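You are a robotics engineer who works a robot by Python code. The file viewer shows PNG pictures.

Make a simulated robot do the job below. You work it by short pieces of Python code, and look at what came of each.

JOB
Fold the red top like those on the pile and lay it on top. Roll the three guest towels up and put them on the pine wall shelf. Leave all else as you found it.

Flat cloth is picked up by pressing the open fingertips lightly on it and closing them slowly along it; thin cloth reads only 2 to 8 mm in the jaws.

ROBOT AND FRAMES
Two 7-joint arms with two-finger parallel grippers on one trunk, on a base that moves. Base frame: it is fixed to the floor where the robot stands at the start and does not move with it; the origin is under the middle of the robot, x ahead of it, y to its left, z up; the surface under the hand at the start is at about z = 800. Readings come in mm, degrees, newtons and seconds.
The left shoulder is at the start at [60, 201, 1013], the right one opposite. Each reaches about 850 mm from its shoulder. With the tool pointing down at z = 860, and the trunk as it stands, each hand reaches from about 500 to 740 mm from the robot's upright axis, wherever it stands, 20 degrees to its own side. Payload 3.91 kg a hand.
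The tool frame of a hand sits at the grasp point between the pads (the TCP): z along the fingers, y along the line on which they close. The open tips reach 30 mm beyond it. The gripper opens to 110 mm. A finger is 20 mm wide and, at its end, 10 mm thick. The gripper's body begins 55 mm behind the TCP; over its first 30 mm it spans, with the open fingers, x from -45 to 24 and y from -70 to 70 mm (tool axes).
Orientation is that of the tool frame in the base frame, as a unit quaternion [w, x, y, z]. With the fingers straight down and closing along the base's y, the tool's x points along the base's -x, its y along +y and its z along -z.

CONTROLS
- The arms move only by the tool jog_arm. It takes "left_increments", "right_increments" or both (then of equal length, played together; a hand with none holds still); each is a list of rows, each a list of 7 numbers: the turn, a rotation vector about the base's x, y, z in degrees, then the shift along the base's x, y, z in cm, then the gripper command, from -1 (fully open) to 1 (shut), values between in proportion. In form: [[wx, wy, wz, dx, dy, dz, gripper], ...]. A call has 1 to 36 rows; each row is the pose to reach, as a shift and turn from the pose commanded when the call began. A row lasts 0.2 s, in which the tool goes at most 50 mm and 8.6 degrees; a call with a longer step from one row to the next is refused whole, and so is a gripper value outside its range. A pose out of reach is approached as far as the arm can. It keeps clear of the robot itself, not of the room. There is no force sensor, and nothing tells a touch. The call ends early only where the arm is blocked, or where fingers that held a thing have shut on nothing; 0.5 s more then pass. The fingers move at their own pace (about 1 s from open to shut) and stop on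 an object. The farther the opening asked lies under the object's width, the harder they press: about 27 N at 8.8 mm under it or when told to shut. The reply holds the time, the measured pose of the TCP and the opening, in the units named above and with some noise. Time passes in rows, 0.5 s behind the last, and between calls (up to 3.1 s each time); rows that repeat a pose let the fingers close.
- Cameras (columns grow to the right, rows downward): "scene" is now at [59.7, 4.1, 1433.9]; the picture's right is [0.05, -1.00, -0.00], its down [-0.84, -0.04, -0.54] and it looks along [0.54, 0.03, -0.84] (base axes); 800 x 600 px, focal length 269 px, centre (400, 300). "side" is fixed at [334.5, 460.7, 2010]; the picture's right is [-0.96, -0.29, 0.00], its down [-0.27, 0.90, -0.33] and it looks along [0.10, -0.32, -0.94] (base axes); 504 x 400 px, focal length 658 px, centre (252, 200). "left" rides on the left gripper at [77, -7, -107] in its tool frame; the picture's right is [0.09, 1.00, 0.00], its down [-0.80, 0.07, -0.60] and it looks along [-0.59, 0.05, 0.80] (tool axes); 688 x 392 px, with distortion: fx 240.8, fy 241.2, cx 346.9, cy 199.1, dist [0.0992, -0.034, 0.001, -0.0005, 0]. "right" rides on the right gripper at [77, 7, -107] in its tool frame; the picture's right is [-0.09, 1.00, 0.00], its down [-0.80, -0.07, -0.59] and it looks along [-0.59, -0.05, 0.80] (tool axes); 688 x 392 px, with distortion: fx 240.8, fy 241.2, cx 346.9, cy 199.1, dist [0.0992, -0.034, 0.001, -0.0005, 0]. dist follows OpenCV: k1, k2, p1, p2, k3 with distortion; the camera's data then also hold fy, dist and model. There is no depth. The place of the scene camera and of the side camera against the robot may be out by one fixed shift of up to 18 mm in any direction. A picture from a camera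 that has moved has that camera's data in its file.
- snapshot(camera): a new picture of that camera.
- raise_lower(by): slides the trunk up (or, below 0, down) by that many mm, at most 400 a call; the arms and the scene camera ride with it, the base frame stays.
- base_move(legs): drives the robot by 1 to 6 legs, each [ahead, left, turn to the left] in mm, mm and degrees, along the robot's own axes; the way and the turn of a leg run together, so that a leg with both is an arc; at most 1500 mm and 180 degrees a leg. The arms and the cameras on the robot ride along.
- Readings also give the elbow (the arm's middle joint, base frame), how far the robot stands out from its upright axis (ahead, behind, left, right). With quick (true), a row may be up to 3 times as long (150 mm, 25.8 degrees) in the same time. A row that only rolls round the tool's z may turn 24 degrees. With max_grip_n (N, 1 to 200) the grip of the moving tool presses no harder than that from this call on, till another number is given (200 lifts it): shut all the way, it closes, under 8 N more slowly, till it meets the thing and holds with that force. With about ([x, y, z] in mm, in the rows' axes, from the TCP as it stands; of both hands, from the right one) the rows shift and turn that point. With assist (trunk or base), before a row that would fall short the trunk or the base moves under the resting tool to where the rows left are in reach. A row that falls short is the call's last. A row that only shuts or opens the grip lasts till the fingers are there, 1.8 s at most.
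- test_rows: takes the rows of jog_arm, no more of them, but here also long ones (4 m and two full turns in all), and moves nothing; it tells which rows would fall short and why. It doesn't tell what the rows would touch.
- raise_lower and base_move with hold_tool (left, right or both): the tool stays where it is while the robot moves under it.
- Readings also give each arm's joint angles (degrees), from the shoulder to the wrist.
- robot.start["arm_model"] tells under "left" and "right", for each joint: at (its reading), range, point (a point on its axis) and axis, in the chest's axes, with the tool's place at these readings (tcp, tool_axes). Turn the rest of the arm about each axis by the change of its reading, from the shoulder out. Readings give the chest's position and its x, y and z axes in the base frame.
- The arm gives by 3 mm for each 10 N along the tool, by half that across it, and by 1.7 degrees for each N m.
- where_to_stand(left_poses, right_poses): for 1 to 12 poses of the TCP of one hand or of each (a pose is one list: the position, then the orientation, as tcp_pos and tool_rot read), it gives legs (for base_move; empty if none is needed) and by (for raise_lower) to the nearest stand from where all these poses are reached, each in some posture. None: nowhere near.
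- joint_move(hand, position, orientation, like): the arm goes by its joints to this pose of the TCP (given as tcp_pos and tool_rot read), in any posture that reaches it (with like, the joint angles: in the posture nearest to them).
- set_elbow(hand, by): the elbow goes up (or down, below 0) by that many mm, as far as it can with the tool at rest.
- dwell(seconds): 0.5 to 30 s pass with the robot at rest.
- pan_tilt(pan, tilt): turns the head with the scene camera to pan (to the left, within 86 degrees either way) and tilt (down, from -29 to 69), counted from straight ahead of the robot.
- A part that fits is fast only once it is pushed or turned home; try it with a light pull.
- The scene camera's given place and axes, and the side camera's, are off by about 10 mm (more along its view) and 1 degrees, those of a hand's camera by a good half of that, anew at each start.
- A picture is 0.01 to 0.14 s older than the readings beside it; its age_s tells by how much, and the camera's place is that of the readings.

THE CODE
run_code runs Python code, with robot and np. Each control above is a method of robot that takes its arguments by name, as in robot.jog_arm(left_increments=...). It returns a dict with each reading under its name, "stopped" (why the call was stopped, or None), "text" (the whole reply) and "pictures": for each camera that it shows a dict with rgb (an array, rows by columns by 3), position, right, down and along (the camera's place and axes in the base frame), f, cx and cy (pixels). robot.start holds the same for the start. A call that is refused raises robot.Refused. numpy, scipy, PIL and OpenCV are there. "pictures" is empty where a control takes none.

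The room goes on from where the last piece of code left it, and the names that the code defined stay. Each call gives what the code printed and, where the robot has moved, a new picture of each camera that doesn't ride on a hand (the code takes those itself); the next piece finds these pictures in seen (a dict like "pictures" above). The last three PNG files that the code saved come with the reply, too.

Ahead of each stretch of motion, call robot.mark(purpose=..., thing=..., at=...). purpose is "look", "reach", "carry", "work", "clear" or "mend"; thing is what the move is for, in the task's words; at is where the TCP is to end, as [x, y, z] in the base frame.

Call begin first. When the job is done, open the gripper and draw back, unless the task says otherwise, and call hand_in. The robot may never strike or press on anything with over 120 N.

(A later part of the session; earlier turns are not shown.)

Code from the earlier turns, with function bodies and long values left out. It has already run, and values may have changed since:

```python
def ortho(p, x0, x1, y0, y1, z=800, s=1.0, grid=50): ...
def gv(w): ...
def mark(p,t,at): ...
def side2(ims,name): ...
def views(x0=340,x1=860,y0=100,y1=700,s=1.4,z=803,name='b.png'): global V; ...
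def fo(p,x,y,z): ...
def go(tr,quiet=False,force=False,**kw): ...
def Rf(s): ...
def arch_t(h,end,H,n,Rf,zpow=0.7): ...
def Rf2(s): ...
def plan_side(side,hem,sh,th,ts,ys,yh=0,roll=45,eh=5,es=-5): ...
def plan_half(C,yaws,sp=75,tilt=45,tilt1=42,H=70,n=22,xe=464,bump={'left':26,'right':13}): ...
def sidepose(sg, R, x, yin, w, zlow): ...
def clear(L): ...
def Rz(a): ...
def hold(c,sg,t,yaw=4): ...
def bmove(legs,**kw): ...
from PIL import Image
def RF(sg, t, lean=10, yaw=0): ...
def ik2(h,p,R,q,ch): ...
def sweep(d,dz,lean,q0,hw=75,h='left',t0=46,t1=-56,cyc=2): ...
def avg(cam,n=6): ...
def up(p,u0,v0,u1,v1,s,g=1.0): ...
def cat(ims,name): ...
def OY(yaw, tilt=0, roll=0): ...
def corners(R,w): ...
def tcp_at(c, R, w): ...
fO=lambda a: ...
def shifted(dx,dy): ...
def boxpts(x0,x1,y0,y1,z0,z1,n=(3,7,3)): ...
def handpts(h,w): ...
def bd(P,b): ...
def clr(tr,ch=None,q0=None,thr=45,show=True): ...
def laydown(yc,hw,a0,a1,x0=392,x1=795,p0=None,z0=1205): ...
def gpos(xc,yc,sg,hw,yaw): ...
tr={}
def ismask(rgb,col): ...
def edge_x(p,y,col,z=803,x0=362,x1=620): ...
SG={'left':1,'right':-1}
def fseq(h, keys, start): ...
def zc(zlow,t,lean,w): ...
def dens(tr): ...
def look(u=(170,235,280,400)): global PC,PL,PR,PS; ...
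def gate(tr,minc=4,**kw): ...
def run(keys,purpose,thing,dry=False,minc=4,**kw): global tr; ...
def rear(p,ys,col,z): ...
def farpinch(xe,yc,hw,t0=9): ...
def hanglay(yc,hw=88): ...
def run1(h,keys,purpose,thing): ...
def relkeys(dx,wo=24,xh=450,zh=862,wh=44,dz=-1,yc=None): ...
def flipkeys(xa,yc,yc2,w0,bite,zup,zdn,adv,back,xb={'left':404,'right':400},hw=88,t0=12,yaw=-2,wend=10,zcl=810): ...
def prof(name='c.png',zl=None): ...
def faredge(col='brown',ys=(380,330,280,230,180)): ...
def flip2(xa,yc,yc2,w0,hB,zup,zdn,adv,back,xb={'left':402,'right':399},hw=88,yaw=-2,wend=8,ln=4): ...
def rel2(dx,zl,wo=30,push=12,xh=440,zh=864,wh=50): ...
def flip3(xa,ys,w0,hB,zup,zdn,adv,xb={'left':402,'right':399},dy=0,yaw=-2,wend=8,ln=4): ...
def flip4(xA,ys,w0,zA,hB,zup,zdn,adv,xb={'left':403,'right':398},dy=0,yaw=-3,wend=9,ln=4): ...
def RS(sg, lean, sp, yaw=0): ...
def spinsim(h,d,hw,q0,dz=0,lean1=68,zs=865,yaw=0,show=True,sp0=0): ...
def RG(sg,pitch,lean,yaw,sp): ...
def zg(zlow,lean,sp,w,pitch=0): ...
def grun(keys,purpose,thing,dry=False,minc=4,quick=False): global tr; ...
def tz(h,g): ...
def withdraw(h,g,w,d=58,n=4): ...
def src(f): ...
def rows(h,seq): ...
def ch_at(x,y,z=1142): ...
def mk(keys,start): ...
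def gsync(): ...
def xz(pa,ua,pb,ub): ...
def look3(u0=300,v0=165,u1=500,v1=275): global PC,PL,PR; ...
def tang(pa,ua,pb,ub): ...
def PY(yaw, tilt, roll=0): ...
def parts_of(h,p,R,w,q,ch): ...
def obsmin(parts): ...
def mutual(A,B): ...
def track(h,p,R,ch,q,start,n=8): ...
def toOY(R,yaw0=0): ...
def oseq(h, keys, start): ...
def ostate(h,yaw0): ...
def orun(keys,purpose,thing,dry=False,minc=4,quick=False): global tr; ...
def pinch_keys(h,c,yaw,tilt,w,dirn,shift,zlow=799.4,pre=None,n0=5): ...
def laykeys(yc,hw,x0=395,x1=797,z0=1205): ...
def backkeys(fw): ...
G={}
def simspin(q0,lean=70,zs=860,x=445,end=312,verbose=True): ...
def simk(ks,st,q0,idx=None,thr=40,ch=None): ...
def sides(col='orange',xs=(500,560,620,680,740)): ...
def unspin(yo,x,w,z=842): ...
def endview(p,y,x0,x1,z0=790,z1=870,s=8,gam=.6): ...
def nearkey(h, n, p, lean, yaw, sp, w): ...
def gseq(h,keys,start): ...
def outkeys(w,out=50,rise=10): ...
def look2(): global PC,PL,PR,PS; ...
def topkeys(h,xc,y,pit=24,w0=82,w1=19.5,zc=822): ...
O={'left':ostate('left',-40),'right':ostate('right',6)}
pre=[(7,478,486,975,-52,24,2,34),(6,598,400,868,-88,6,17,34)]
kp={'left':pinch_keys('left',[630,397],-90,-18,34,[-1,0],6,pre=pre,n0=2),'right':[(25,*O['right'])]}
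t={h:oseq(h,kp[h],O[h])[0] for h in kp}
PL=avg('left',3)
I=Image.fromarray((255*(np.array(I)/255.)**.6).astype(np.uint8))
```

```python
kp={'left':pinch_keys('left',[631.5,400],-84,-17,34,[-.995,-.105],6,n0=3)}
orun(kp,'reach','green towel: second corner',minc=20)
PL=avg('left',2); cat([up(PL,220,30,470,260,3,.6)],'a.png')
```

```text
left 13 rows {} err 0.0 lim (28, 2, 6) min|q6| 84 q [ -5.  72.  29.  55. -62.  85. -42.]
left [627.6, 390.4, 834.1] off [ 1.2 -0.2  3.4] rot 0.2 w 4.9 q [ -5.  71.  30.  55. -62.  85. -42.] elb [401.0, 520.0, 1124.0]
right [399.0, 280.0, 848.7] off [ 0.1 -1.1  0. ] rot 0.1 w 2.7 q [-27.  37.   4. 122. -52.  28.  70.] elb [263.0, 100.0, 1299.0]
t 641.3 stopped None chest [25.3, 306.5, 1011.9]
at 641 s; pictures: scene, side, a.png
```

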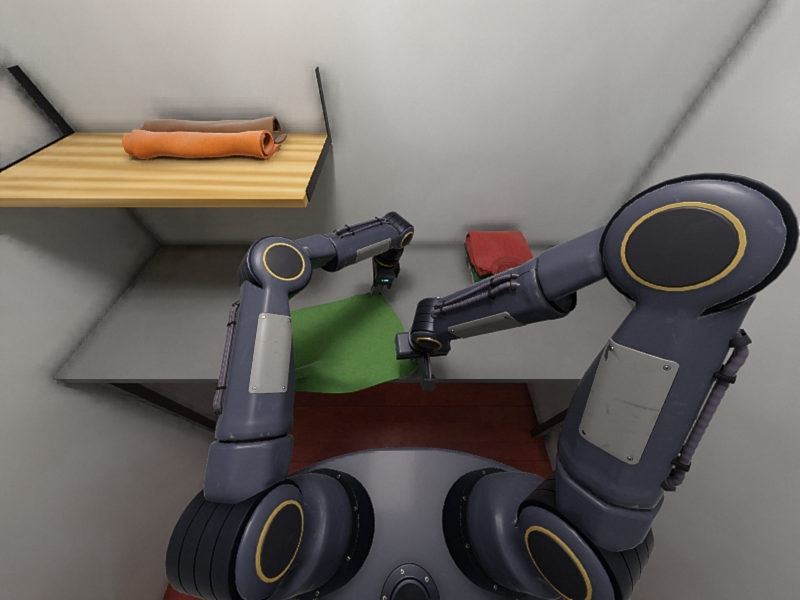

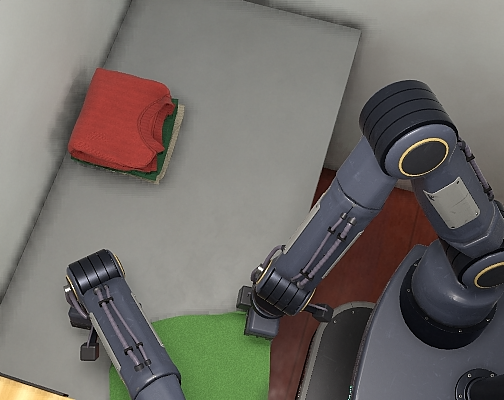

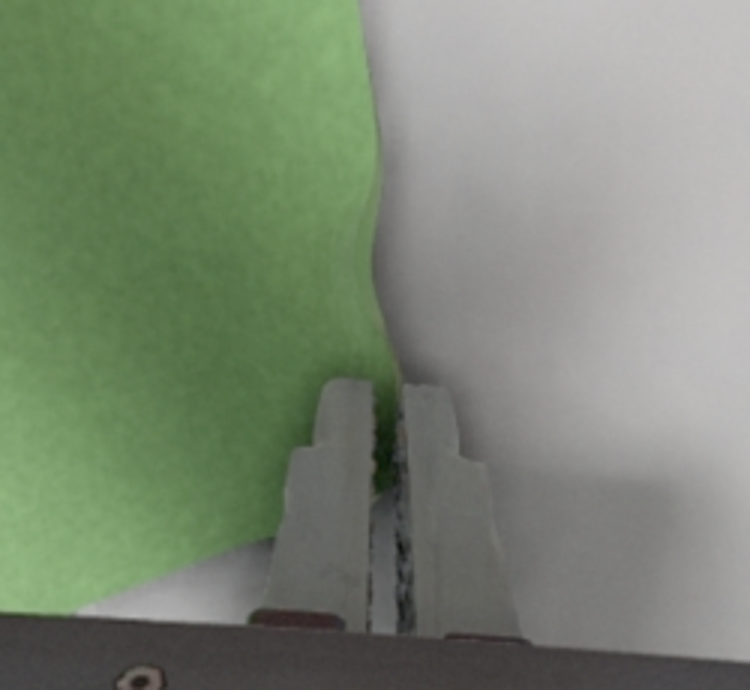

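```python
kl={'left':[(4,545,402,846,-68,12,8,0),(6,468,414,1000,-42,32,-6,0),(7,440,415,1228,-26,56,-10,0)],
    'right':[(4,425,205,850,12,14,6,0),(6,440,186,1000,18,32,8,0),(7,440,183,1228,22,56,8,0)]}
orun(kl,'carry','green towel: lift to hang it smooth',dry=True,minc=15)
print([round(np.linalg.norm((a[0]+a[1].apply([0,0,30]))-(b[0]+b[1].apply([0,0,30])))) for a,b in zip(tr['left'],tr['right'])])
orun(kl,'carry','green towel: lift to hang it smooth',minc=15)
PL=avg('left',2); PR=avg('right',2); PC=avg('scene',3)
cat([up(PC,290,130,510,380,4,.6)],'a.png'); cat([up(PL,100,0,600,300,2,.6).resize((900,540)),up(PR,100,0,600,300,2,.6).resize((900,540))],'b.png')
```

```text
left 17 rows {} err 0.0 lim (32, 9, 4) min|q6| 39 q [  6. -18.  38. 107. -28.  44.   6.]
right 17 rows {} err 0.0 lim (26, 5, 4) min|q6| 28 q [-16. -16.  22. 107. -39.  49.  18.]
mutual (59, 'body', 'body', 4)
[array([34.4,  6.6]), array([34.6,  3.9])]
[239, 235, 233, 231, 227, 226, 226, 227, 229, 230, 230, 230, 231, 231, 232, 232, 232]
left 17 rows {} err 0.0 lim (32, 9, 4) min|q6| 39 q [  6. -18.  38. 107. -28.  44.   6.]
right 17 rows {} err 0.0 lim (26, 5, 4) min|q6| 28 q [-16. -16.  22. 107. -39.  49.  18.]
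mutual (59, 'body', 'body', 4)
left [415.7, 419.7, 1245.1] off [ 0.2 -0.5  0.6] rot 0.2 w 3.4 q [  9. -19.  40. 107. -25.  44.   4.] elb [-25.0, 601.0, 1319.0]
right [415.8, 178.4, 1244.6] off [ 0.4 -0.4 -0. ] rot 0.2 w 2.7 q [-15. -16.  22. 108. -39.  49.  18.] elb [-5.0, -29.0, 1310.0]
t 646.0 stopped None chest [23.5, 306.4, 1012.4]
at 646 s; pictures: scene, side, a.png, b.png
```

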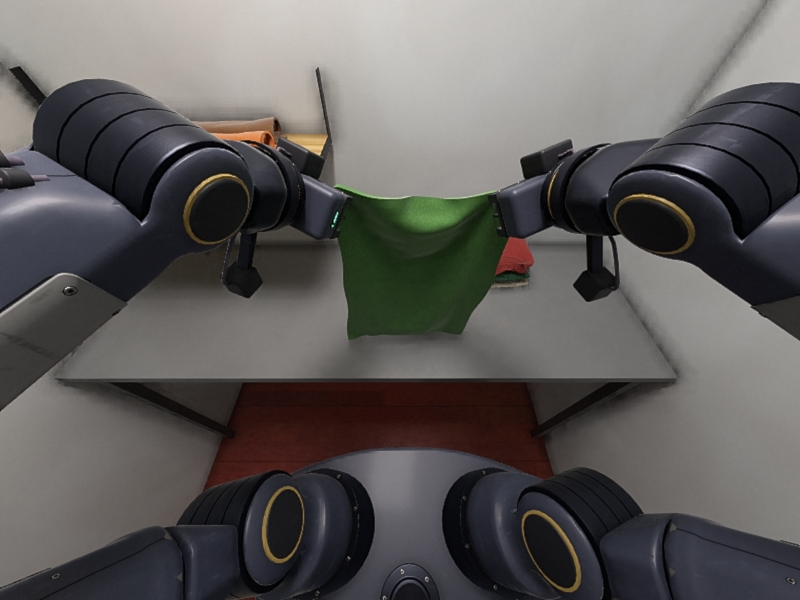

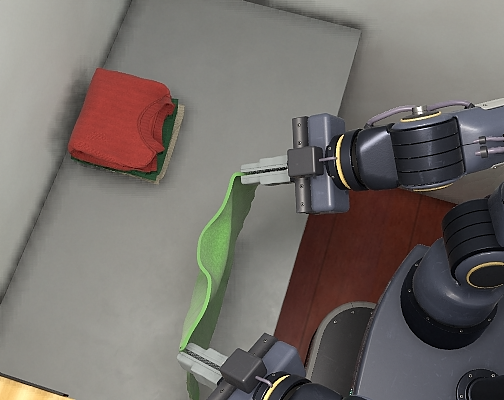

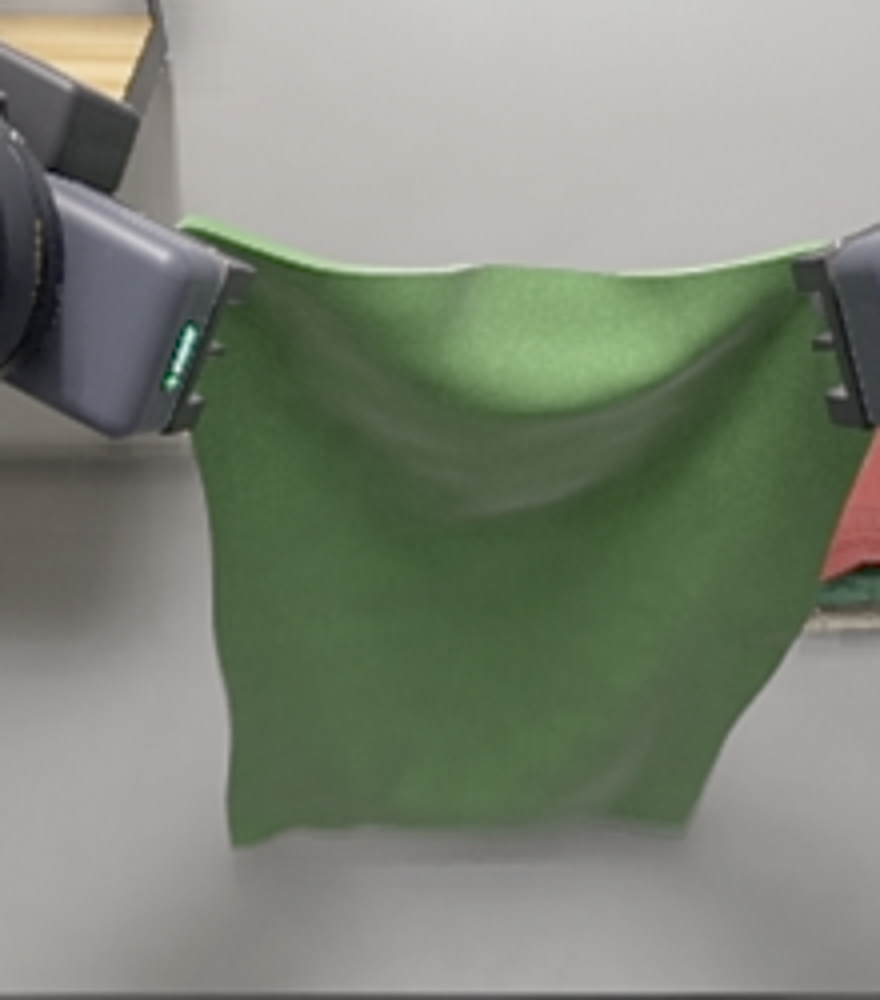

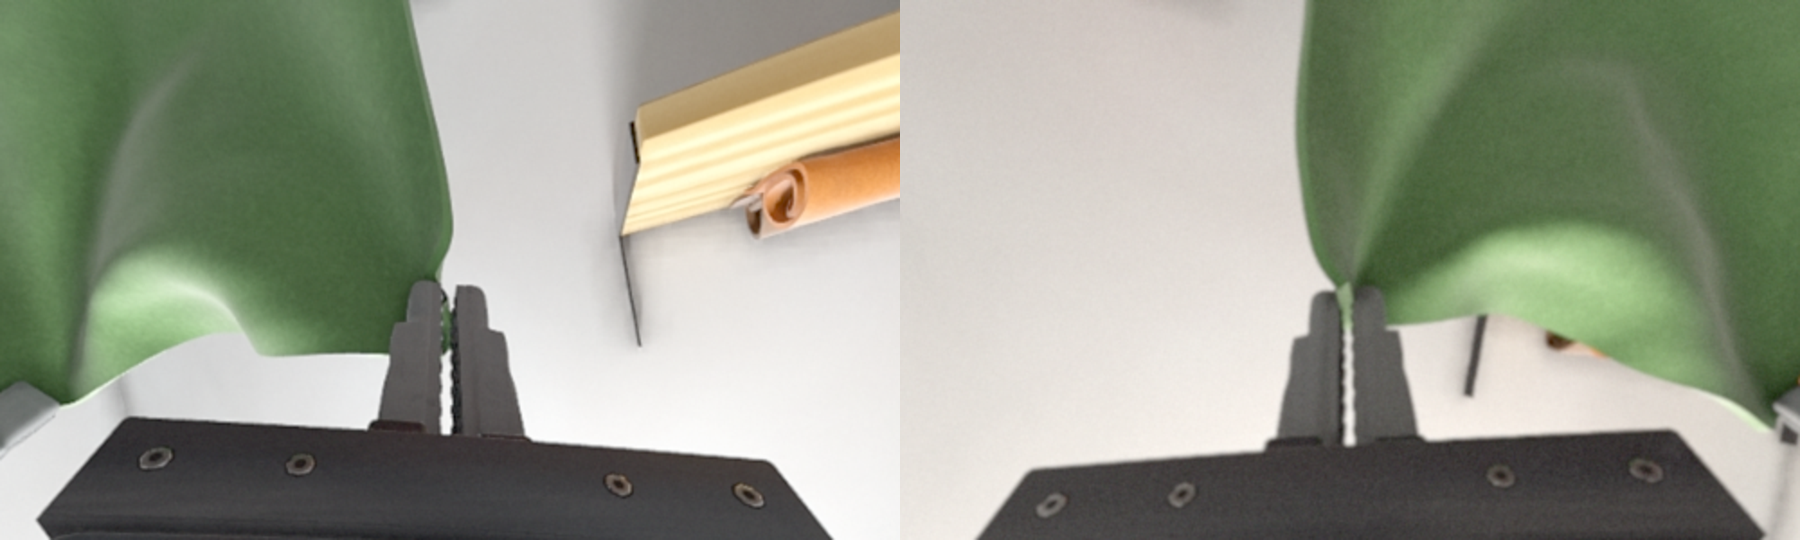

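```python
orun(laykeys(302,124,x0=395,x1=800,z0=1208),'work','green towel: lay it out flat',minc=10)
views(340,860,110,500,1.8,803,'a.png')
PL=avg('left',2); PR=avg('right',2); cat([up(PL,200,30,500,260,3,.7),up(PR,190,30,490,260,3,.7)],'b.png')
```

```text
left 19 rows {'table': (27, 'cam', 18)} err 0.0 lim (36, 6, 4) min|q6| 42 q [   6.   74.   34.   60. -108.   46.   45.]
right 19 rows {'pile': (20, 'body', 18), 'table': (24, 'cam', 18)} err 0.0 lim (37, 6, 4) min|q6| 43 q [ -4.  71.  15.  58. -97.  43.  55.]
mutual (34, 'wrist', 'wrist', 18)
left [778.7, 421.4, 836.1] off [ 0.1 -0.4 -0.5] rot 0.1 w 3.4 q [   8.   75.   40.   61. -113.   49.   45.] elb [405.0, 583.0, 1081.0]
right [779.5, 185.2, 835.7] off [ 0.4 -0.1 -0.5] rot 0.2 w 2.7 q [ -3.  71.  17.  59. -99.  44.  56.] elb [403.0, 84.0, 1122.0]
t 650.8 stopped None chest [26.0, 306.6, 1012.4]
at 651 s; pictures: scene, side, a.png, b.png
```

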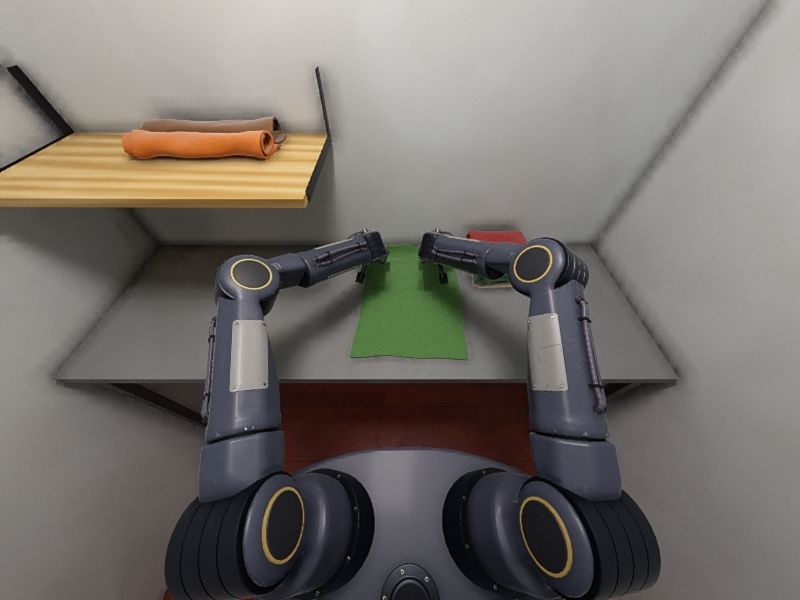

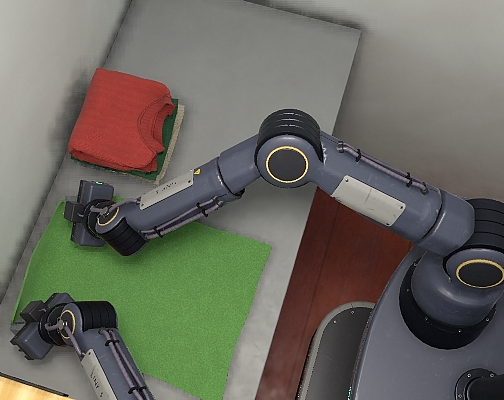

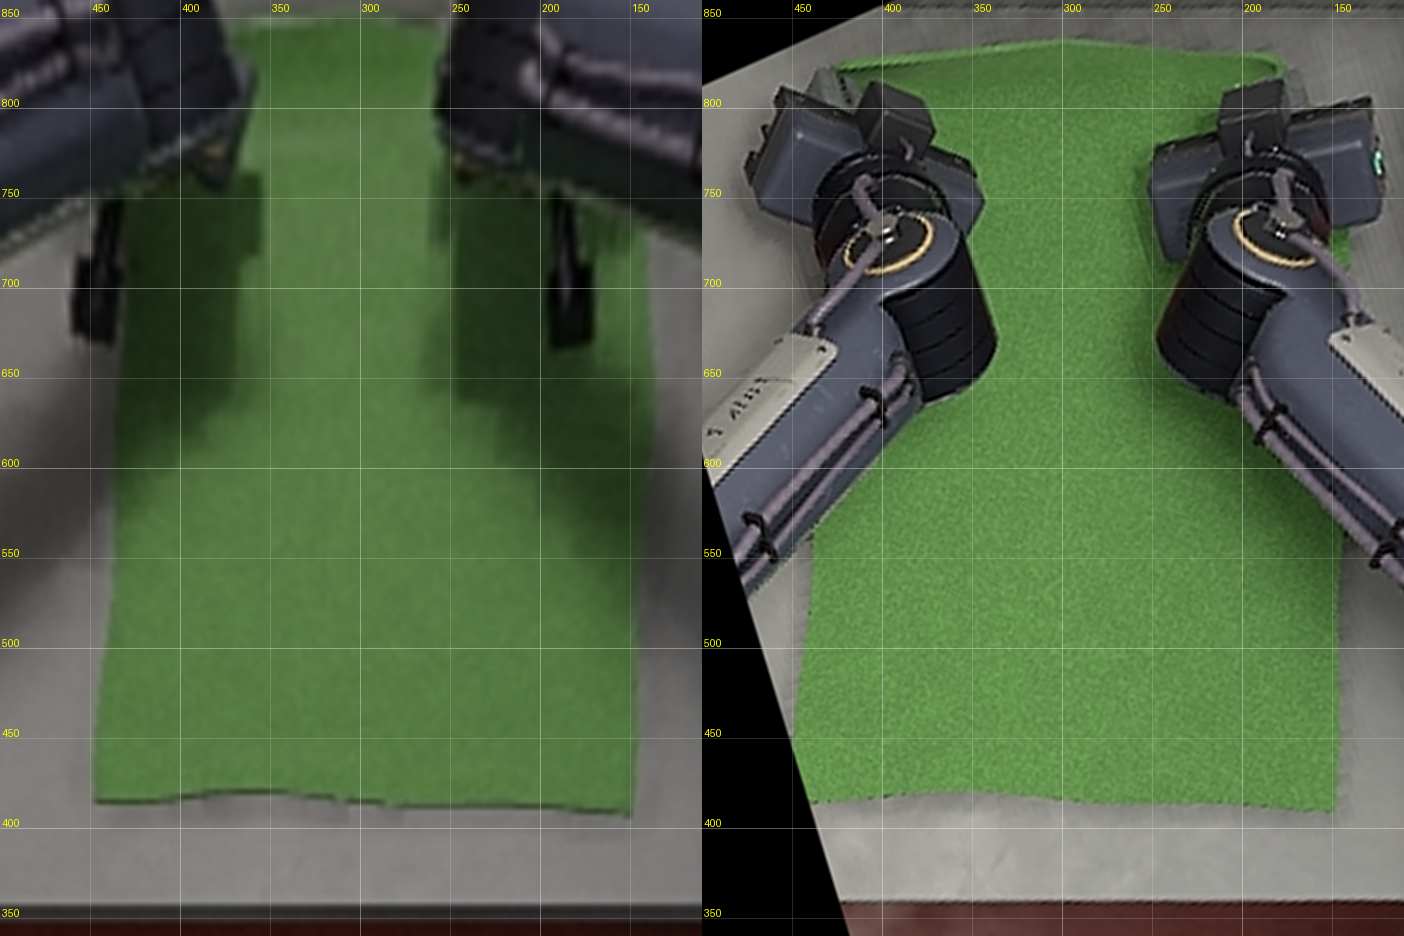

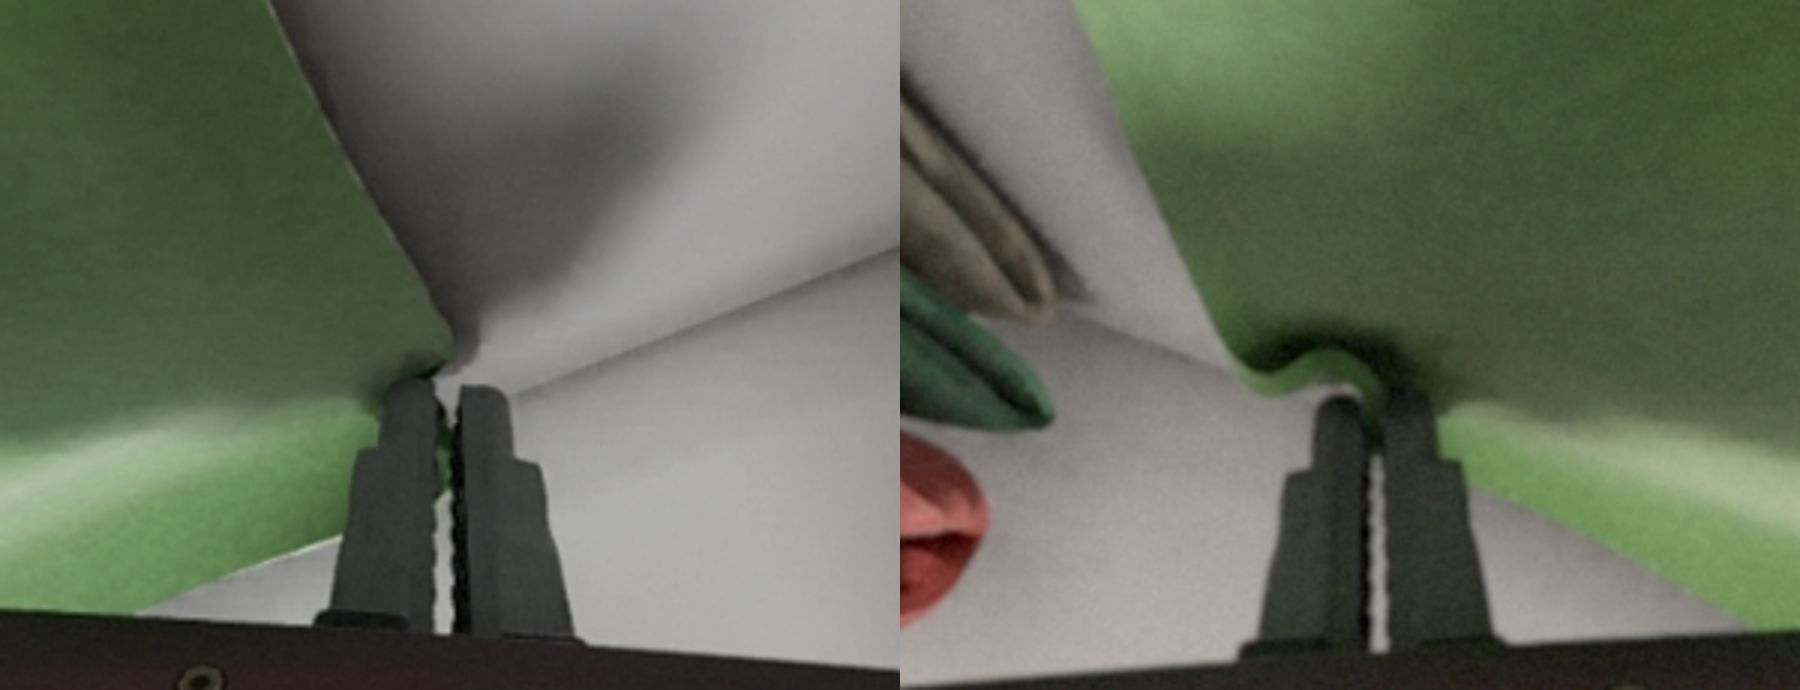

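```python
kb=backkeys({'left':13,'right':16})
for h in kb: kb[h][-1]=(3,440,300+SG[h]*120,862,-88*SG[h],6,-14*SG[h],34)
orun(kb,'clear','green towel',minc=10)
views(340,860,110,500,1.8,803,'a.png')
PL=avg('left',3); PR=avg('right',3)
I=[ortho(PL,400,480,390,470,z=804,s=10,grid=10),ortho(PR,400,480,130,210,z=804,s=10,grid=10)]; side2([Image.fromarray((255*(np.array(i)/255.)**.6).astype(np.uint8)) for i in I],'b.png')
```

```text
left 25 rows {'table': (29, 'cam', 0)} err 0.0 lim (35, 23, 4) min|q6| 48 q [ 40.  45.  67. 117. -62.  57. -30.]
right 25 rows {'pile': (20, 'body', 3), 'table': (27, 'cam', 0)} err 0.0 lim (35, 24, 4) min|q6| 33 q [ 32.  33.  49. 117. -47.  45. -43.]
mutual (30, 'wrist', 'wrist', 1)
left [437.1, 427.2, 890.8] off [ 0.1 -0.1 -0.1] rot 0.3 w 31.9 q [ 39.  44.  65. 116. -61.  56. -31.] elb [264.0, 731.0, 1190.0]
right [437.6, 172.5, 890.8] off [ 0.6 -0.2 -0.1] rot 0.2 w 34.6 q [ 29.  31.  45. 117. -44.  44. -46.] elb [237.0, -74.0, 1255.0]
t 656.4 stopped None chest [24.9, 306.6, 1012.5]
at 656 s; pictures: scene, side, a.png, b.png
```

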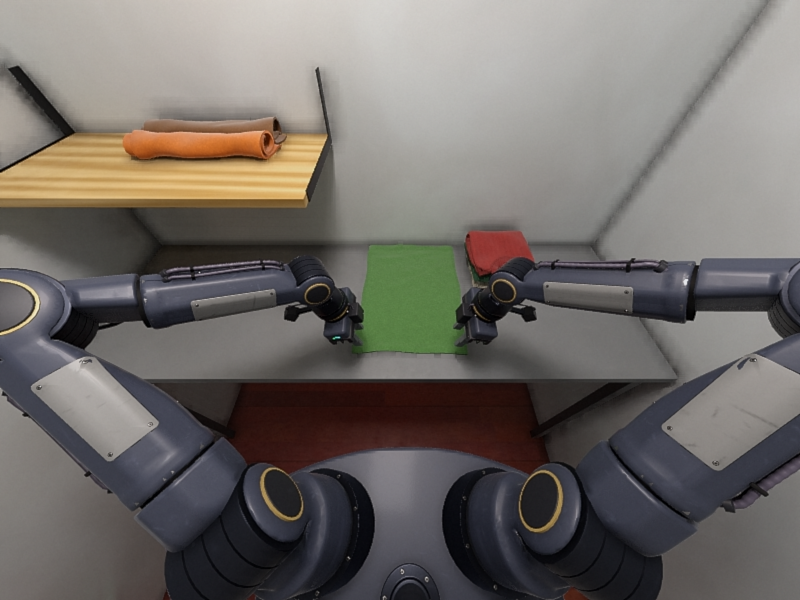

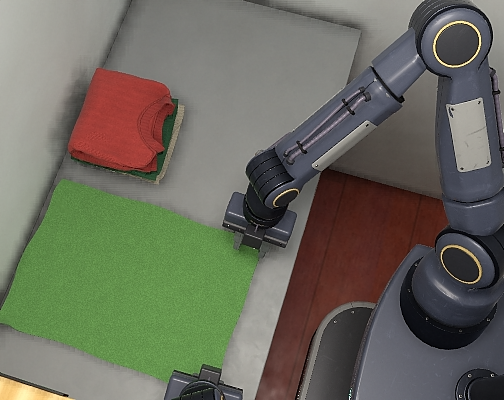

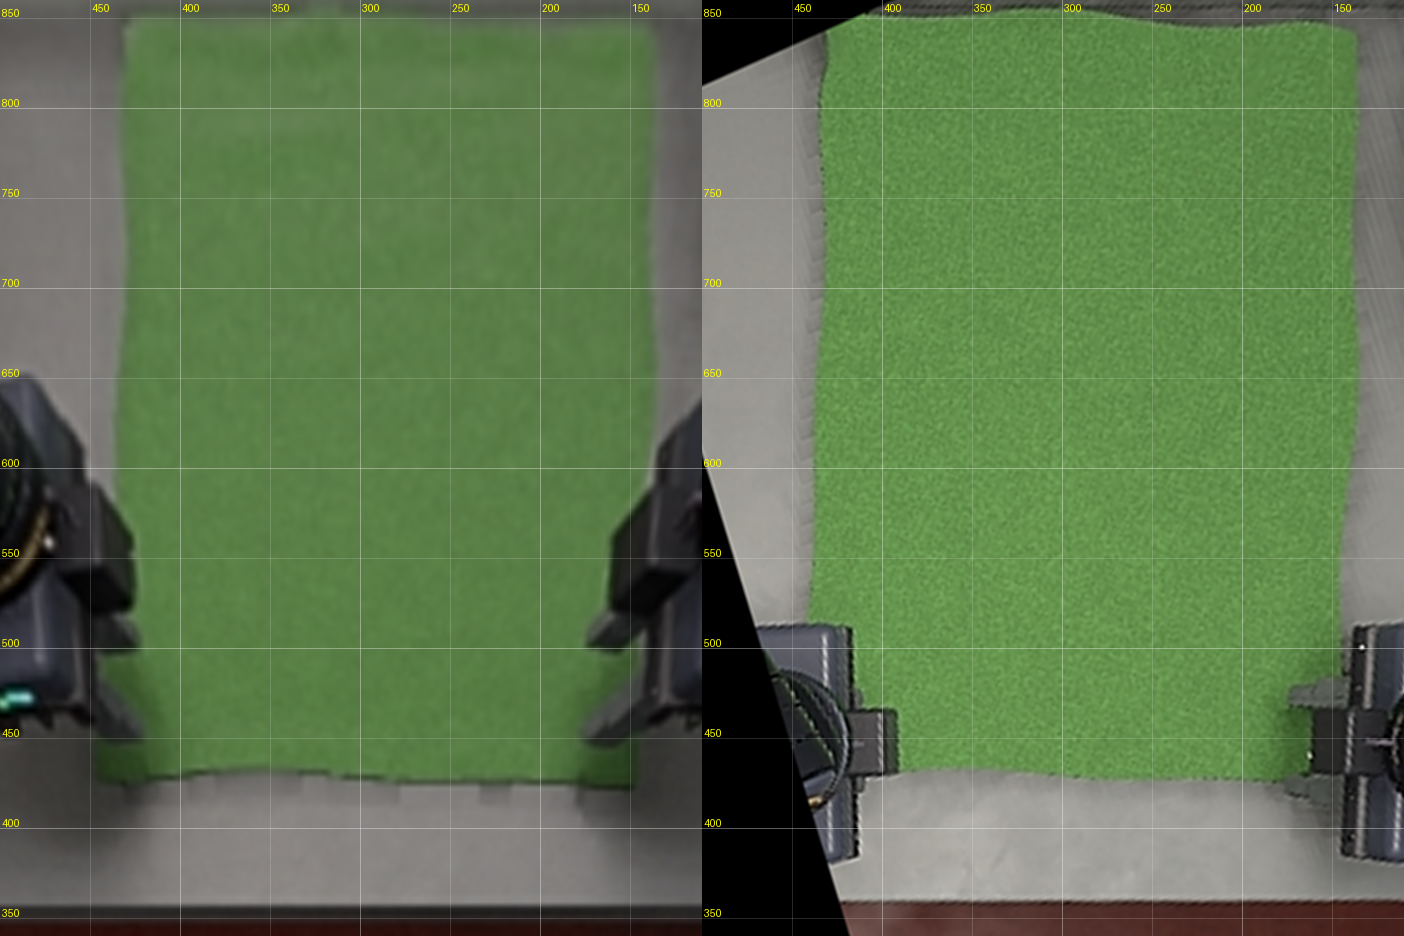

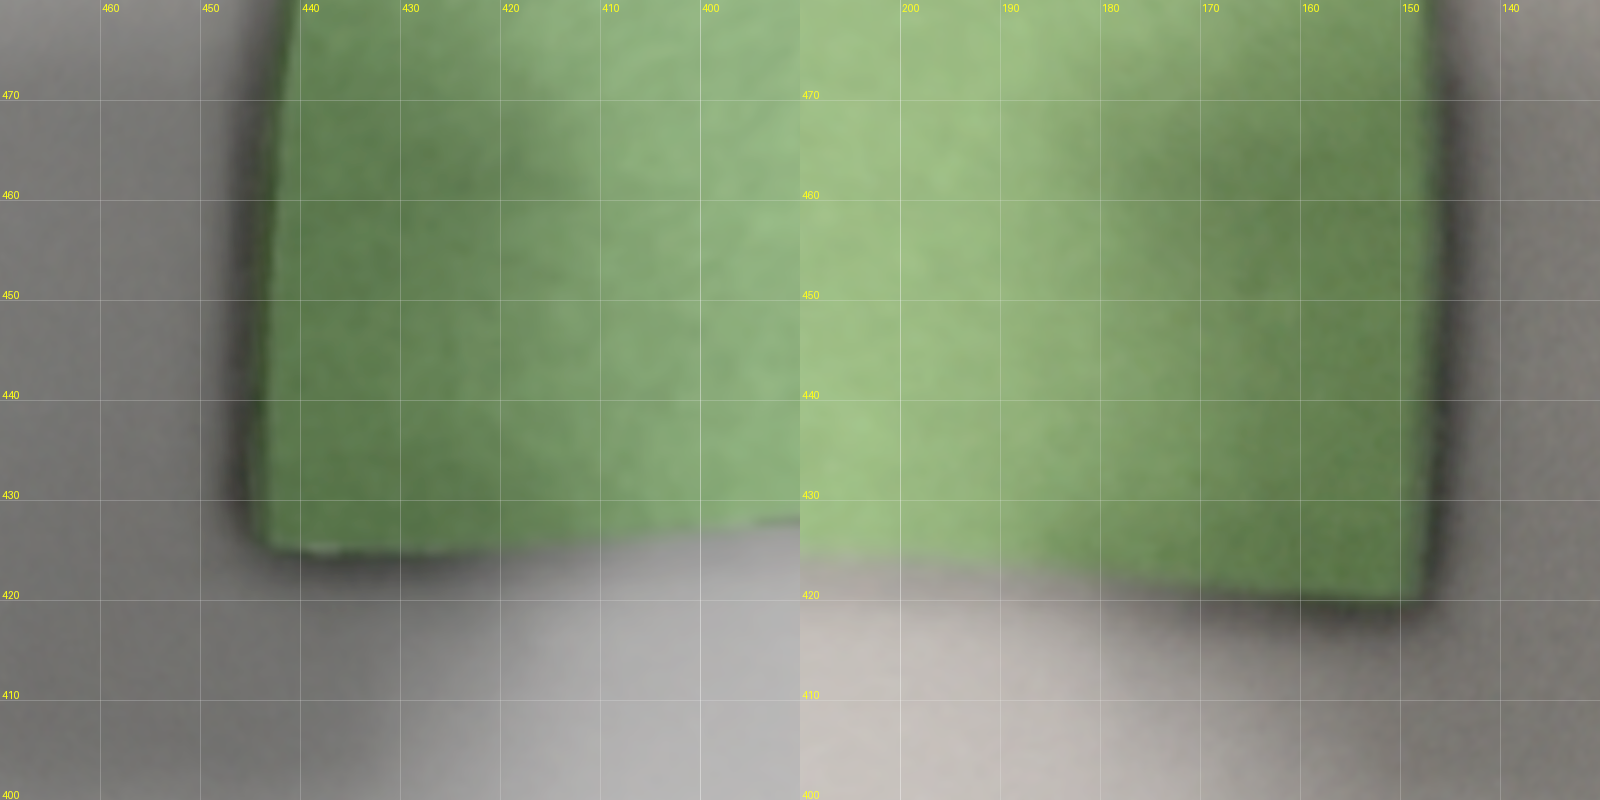

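```python
for h,sg in SG.items():
    o=O[h]; G[h]=[*o[:3],o[4],-o[5]*sg,o[3]+90*sg,0,o[6]]
Y={'left':416,'right':175}; E={'left':423.5,'right':422}
zz=zg(799.6,48,0,28)
k={h:[(5,E[h]+9,Y[h],zz+20,0,48,0,0,28),(3,E[h]+9,Y[h],zz,0,48,0,0,28),(3,E[h]+13,Y[h],zz,0,48,0,0,13),(1,E[h]+16,Y[h],zz,0,48,0,0,0),(2,E[h]+16,Y[h],zz,0,48,0,0,0)] for h in SG}
grun(k,'reach','green towel: near edge at both corners'); look2()
```

```text
left 16 rows {'table': (14, 'cam', 15)} err 0.0 lim (35, 0, 4) min|q6| 49 q [ 63.  72.  71. 111. -51.  50. -62.]
right 16 rows {'table': (14, 'cam', 15)} err 0.0 lim (35, 0, 4) min|q6| 40 q [ 60.  58.  59. 110. -30.  43. -82.]
mutual (182, 'plug', 'plug', 0)
left [438.8, 438.0, 829.1] off [-0.7 -0.3  2.7] rot 0.7 w 7.6 q [ 63.  71.  71. 111. -50.  50. -64.] elb [226.0, 814.0, 1018.0]
right [437.6, 152.9, 829.6] off [-0.4  0.2  3.2] rot 0.7 w 4.9 q [ 61.  58.  59. 110. -29.  44. -82.] elb [226.0, -191.0, 1093.0]
t 660.8 stopped None chest [23.3, 306.5, 1012.4]
at 661 s; pictures: scene, side, a.png, b.png
```

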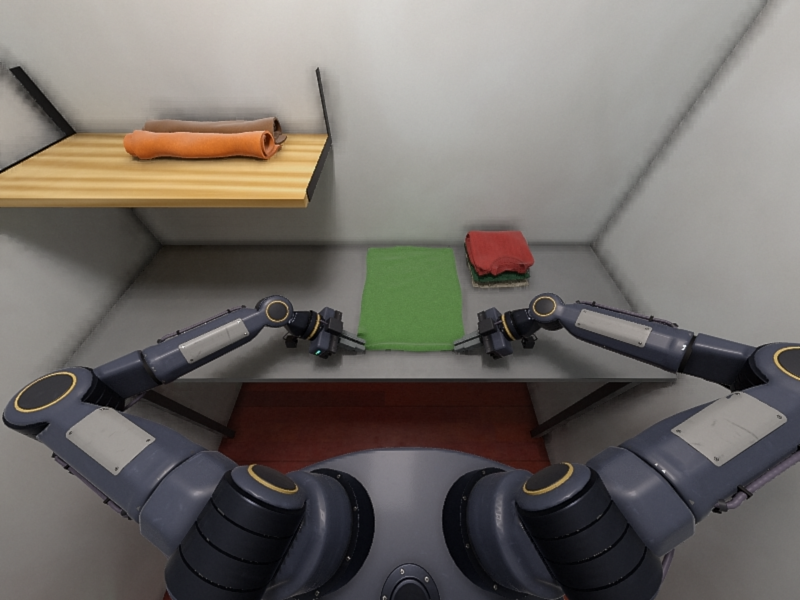

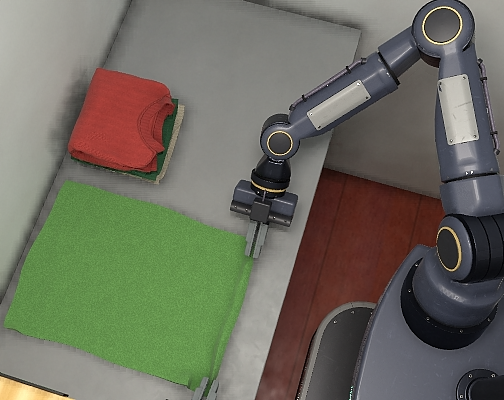

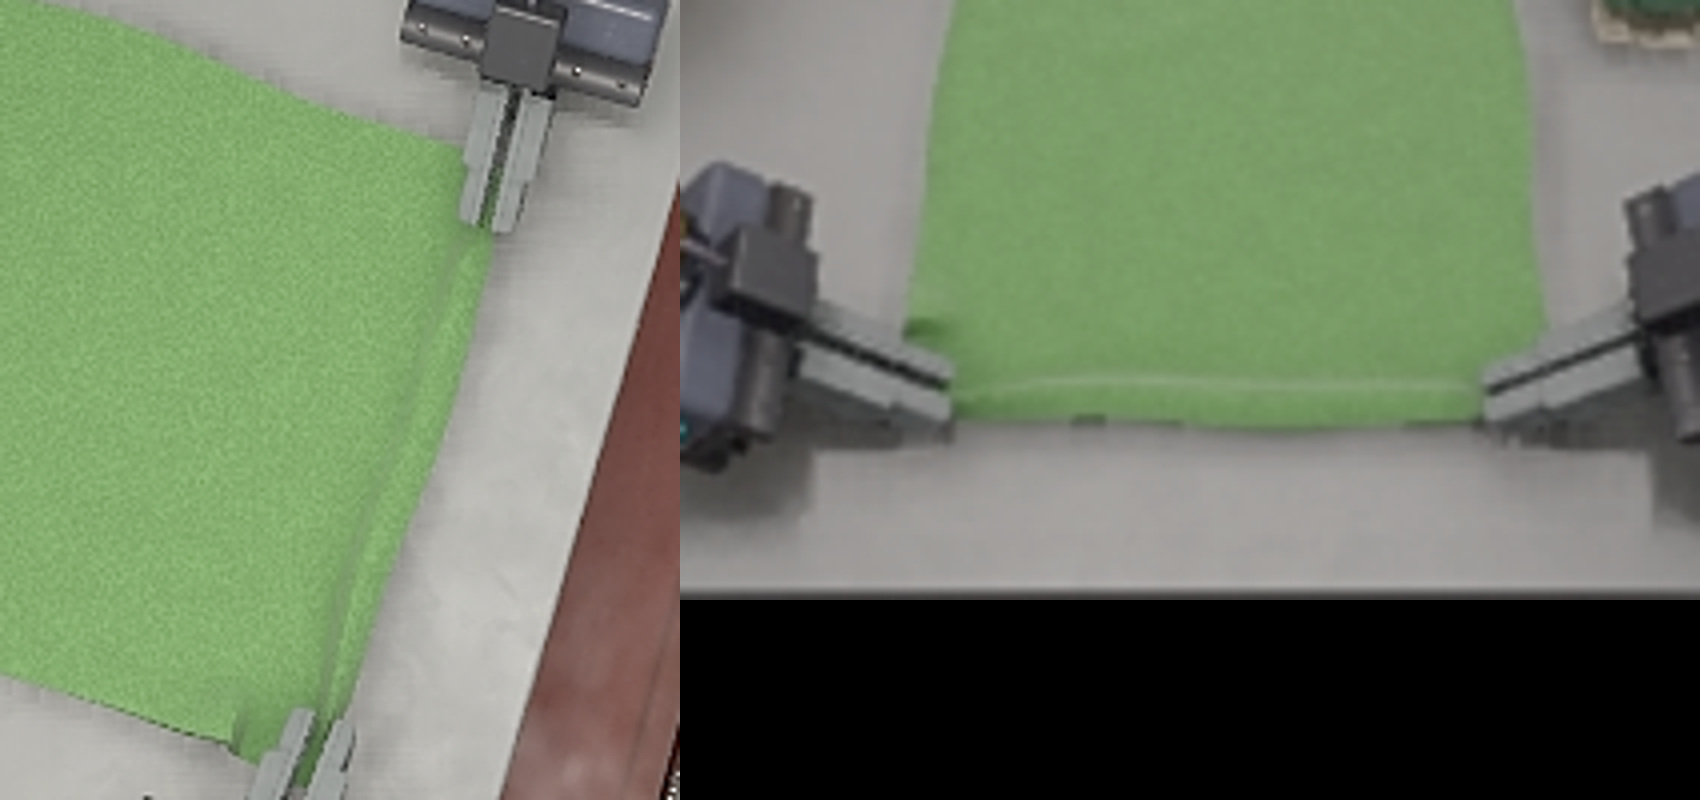

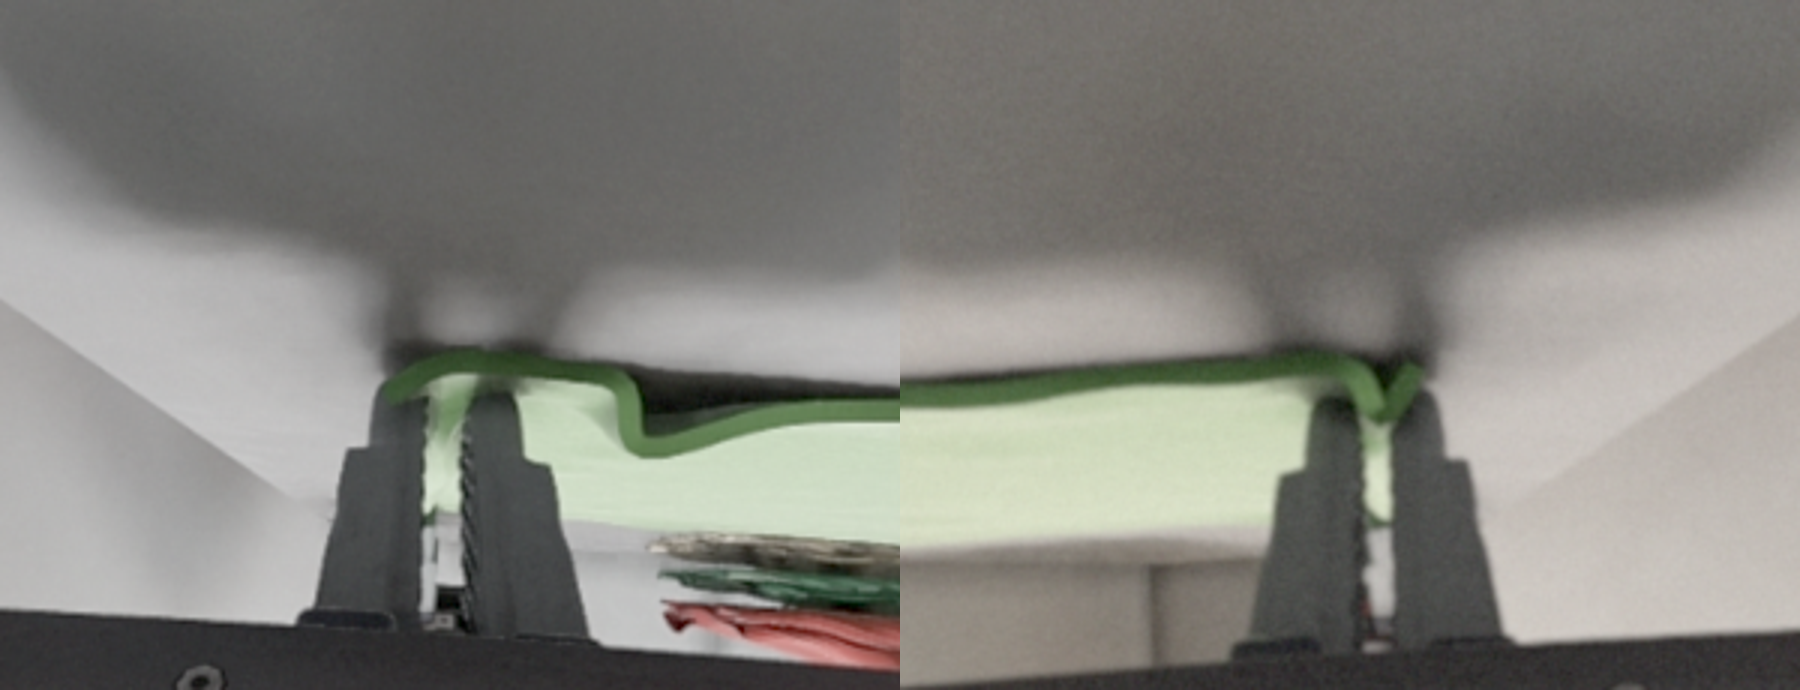

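```python
k1={h:[(3,442,Y[h]+1*SG[h],843,0,60,0,20,0),(9,450,Y[h]+1*SG[h],858,0,69,0,172,0)] for h in SG}
grun(k1,'work','green towel: wind it up',quick=True); look2(); print(sides('green'), [v for v in faredge('green',(400,350,290,230,160))])
```

```text
left 12 rows {'table': (11, 'body', 9)} err 0.0 lim (42, 0, 4) min|q6| 48 q [ 53.  54.  44. 105.  15.  50.  52.]
right 12 rows {'table': (11, 'body', 9)} err 0.0 lim (43, 0, 4) min|q6| 45 q [ 46.  47.  29. 103.  29.  57.  40.]
mutual (273, 'upper', 'upper', 11)
left [450.2, 444.5, 868.5] off [ 0.2 -0.5 -0.3] rot 0.2 w 3.0 q [ 54.  54.  45. 106.  14.  49.  53.] elb [242.0, 785.0, 1124.0]
right [450.3, 146.1, 868.4] off [ 0.3  0.1 -0.4] rot 0.2 w 4.9 q [ 45.  46.  28. 104.  30.  57.  38.] elb [258.0, -137.0, 1172.0]
t 664.3 stopped None chest [25.0, 306.6, 1013.1]
[(500.0, 143.0, 436.0), (560.0, 134.0, 437.0), (620.0, 129.0, 432.0), (680.0, 130.0, 426.0), (740.0, 124.0, 429.0)] [np.float64(807.0), np.float64(806.0), np.float64(809.0), np.float64(801.0), np.float64(795.0)]
at 664 s; pictures: scene, side, a.png, b.png
```

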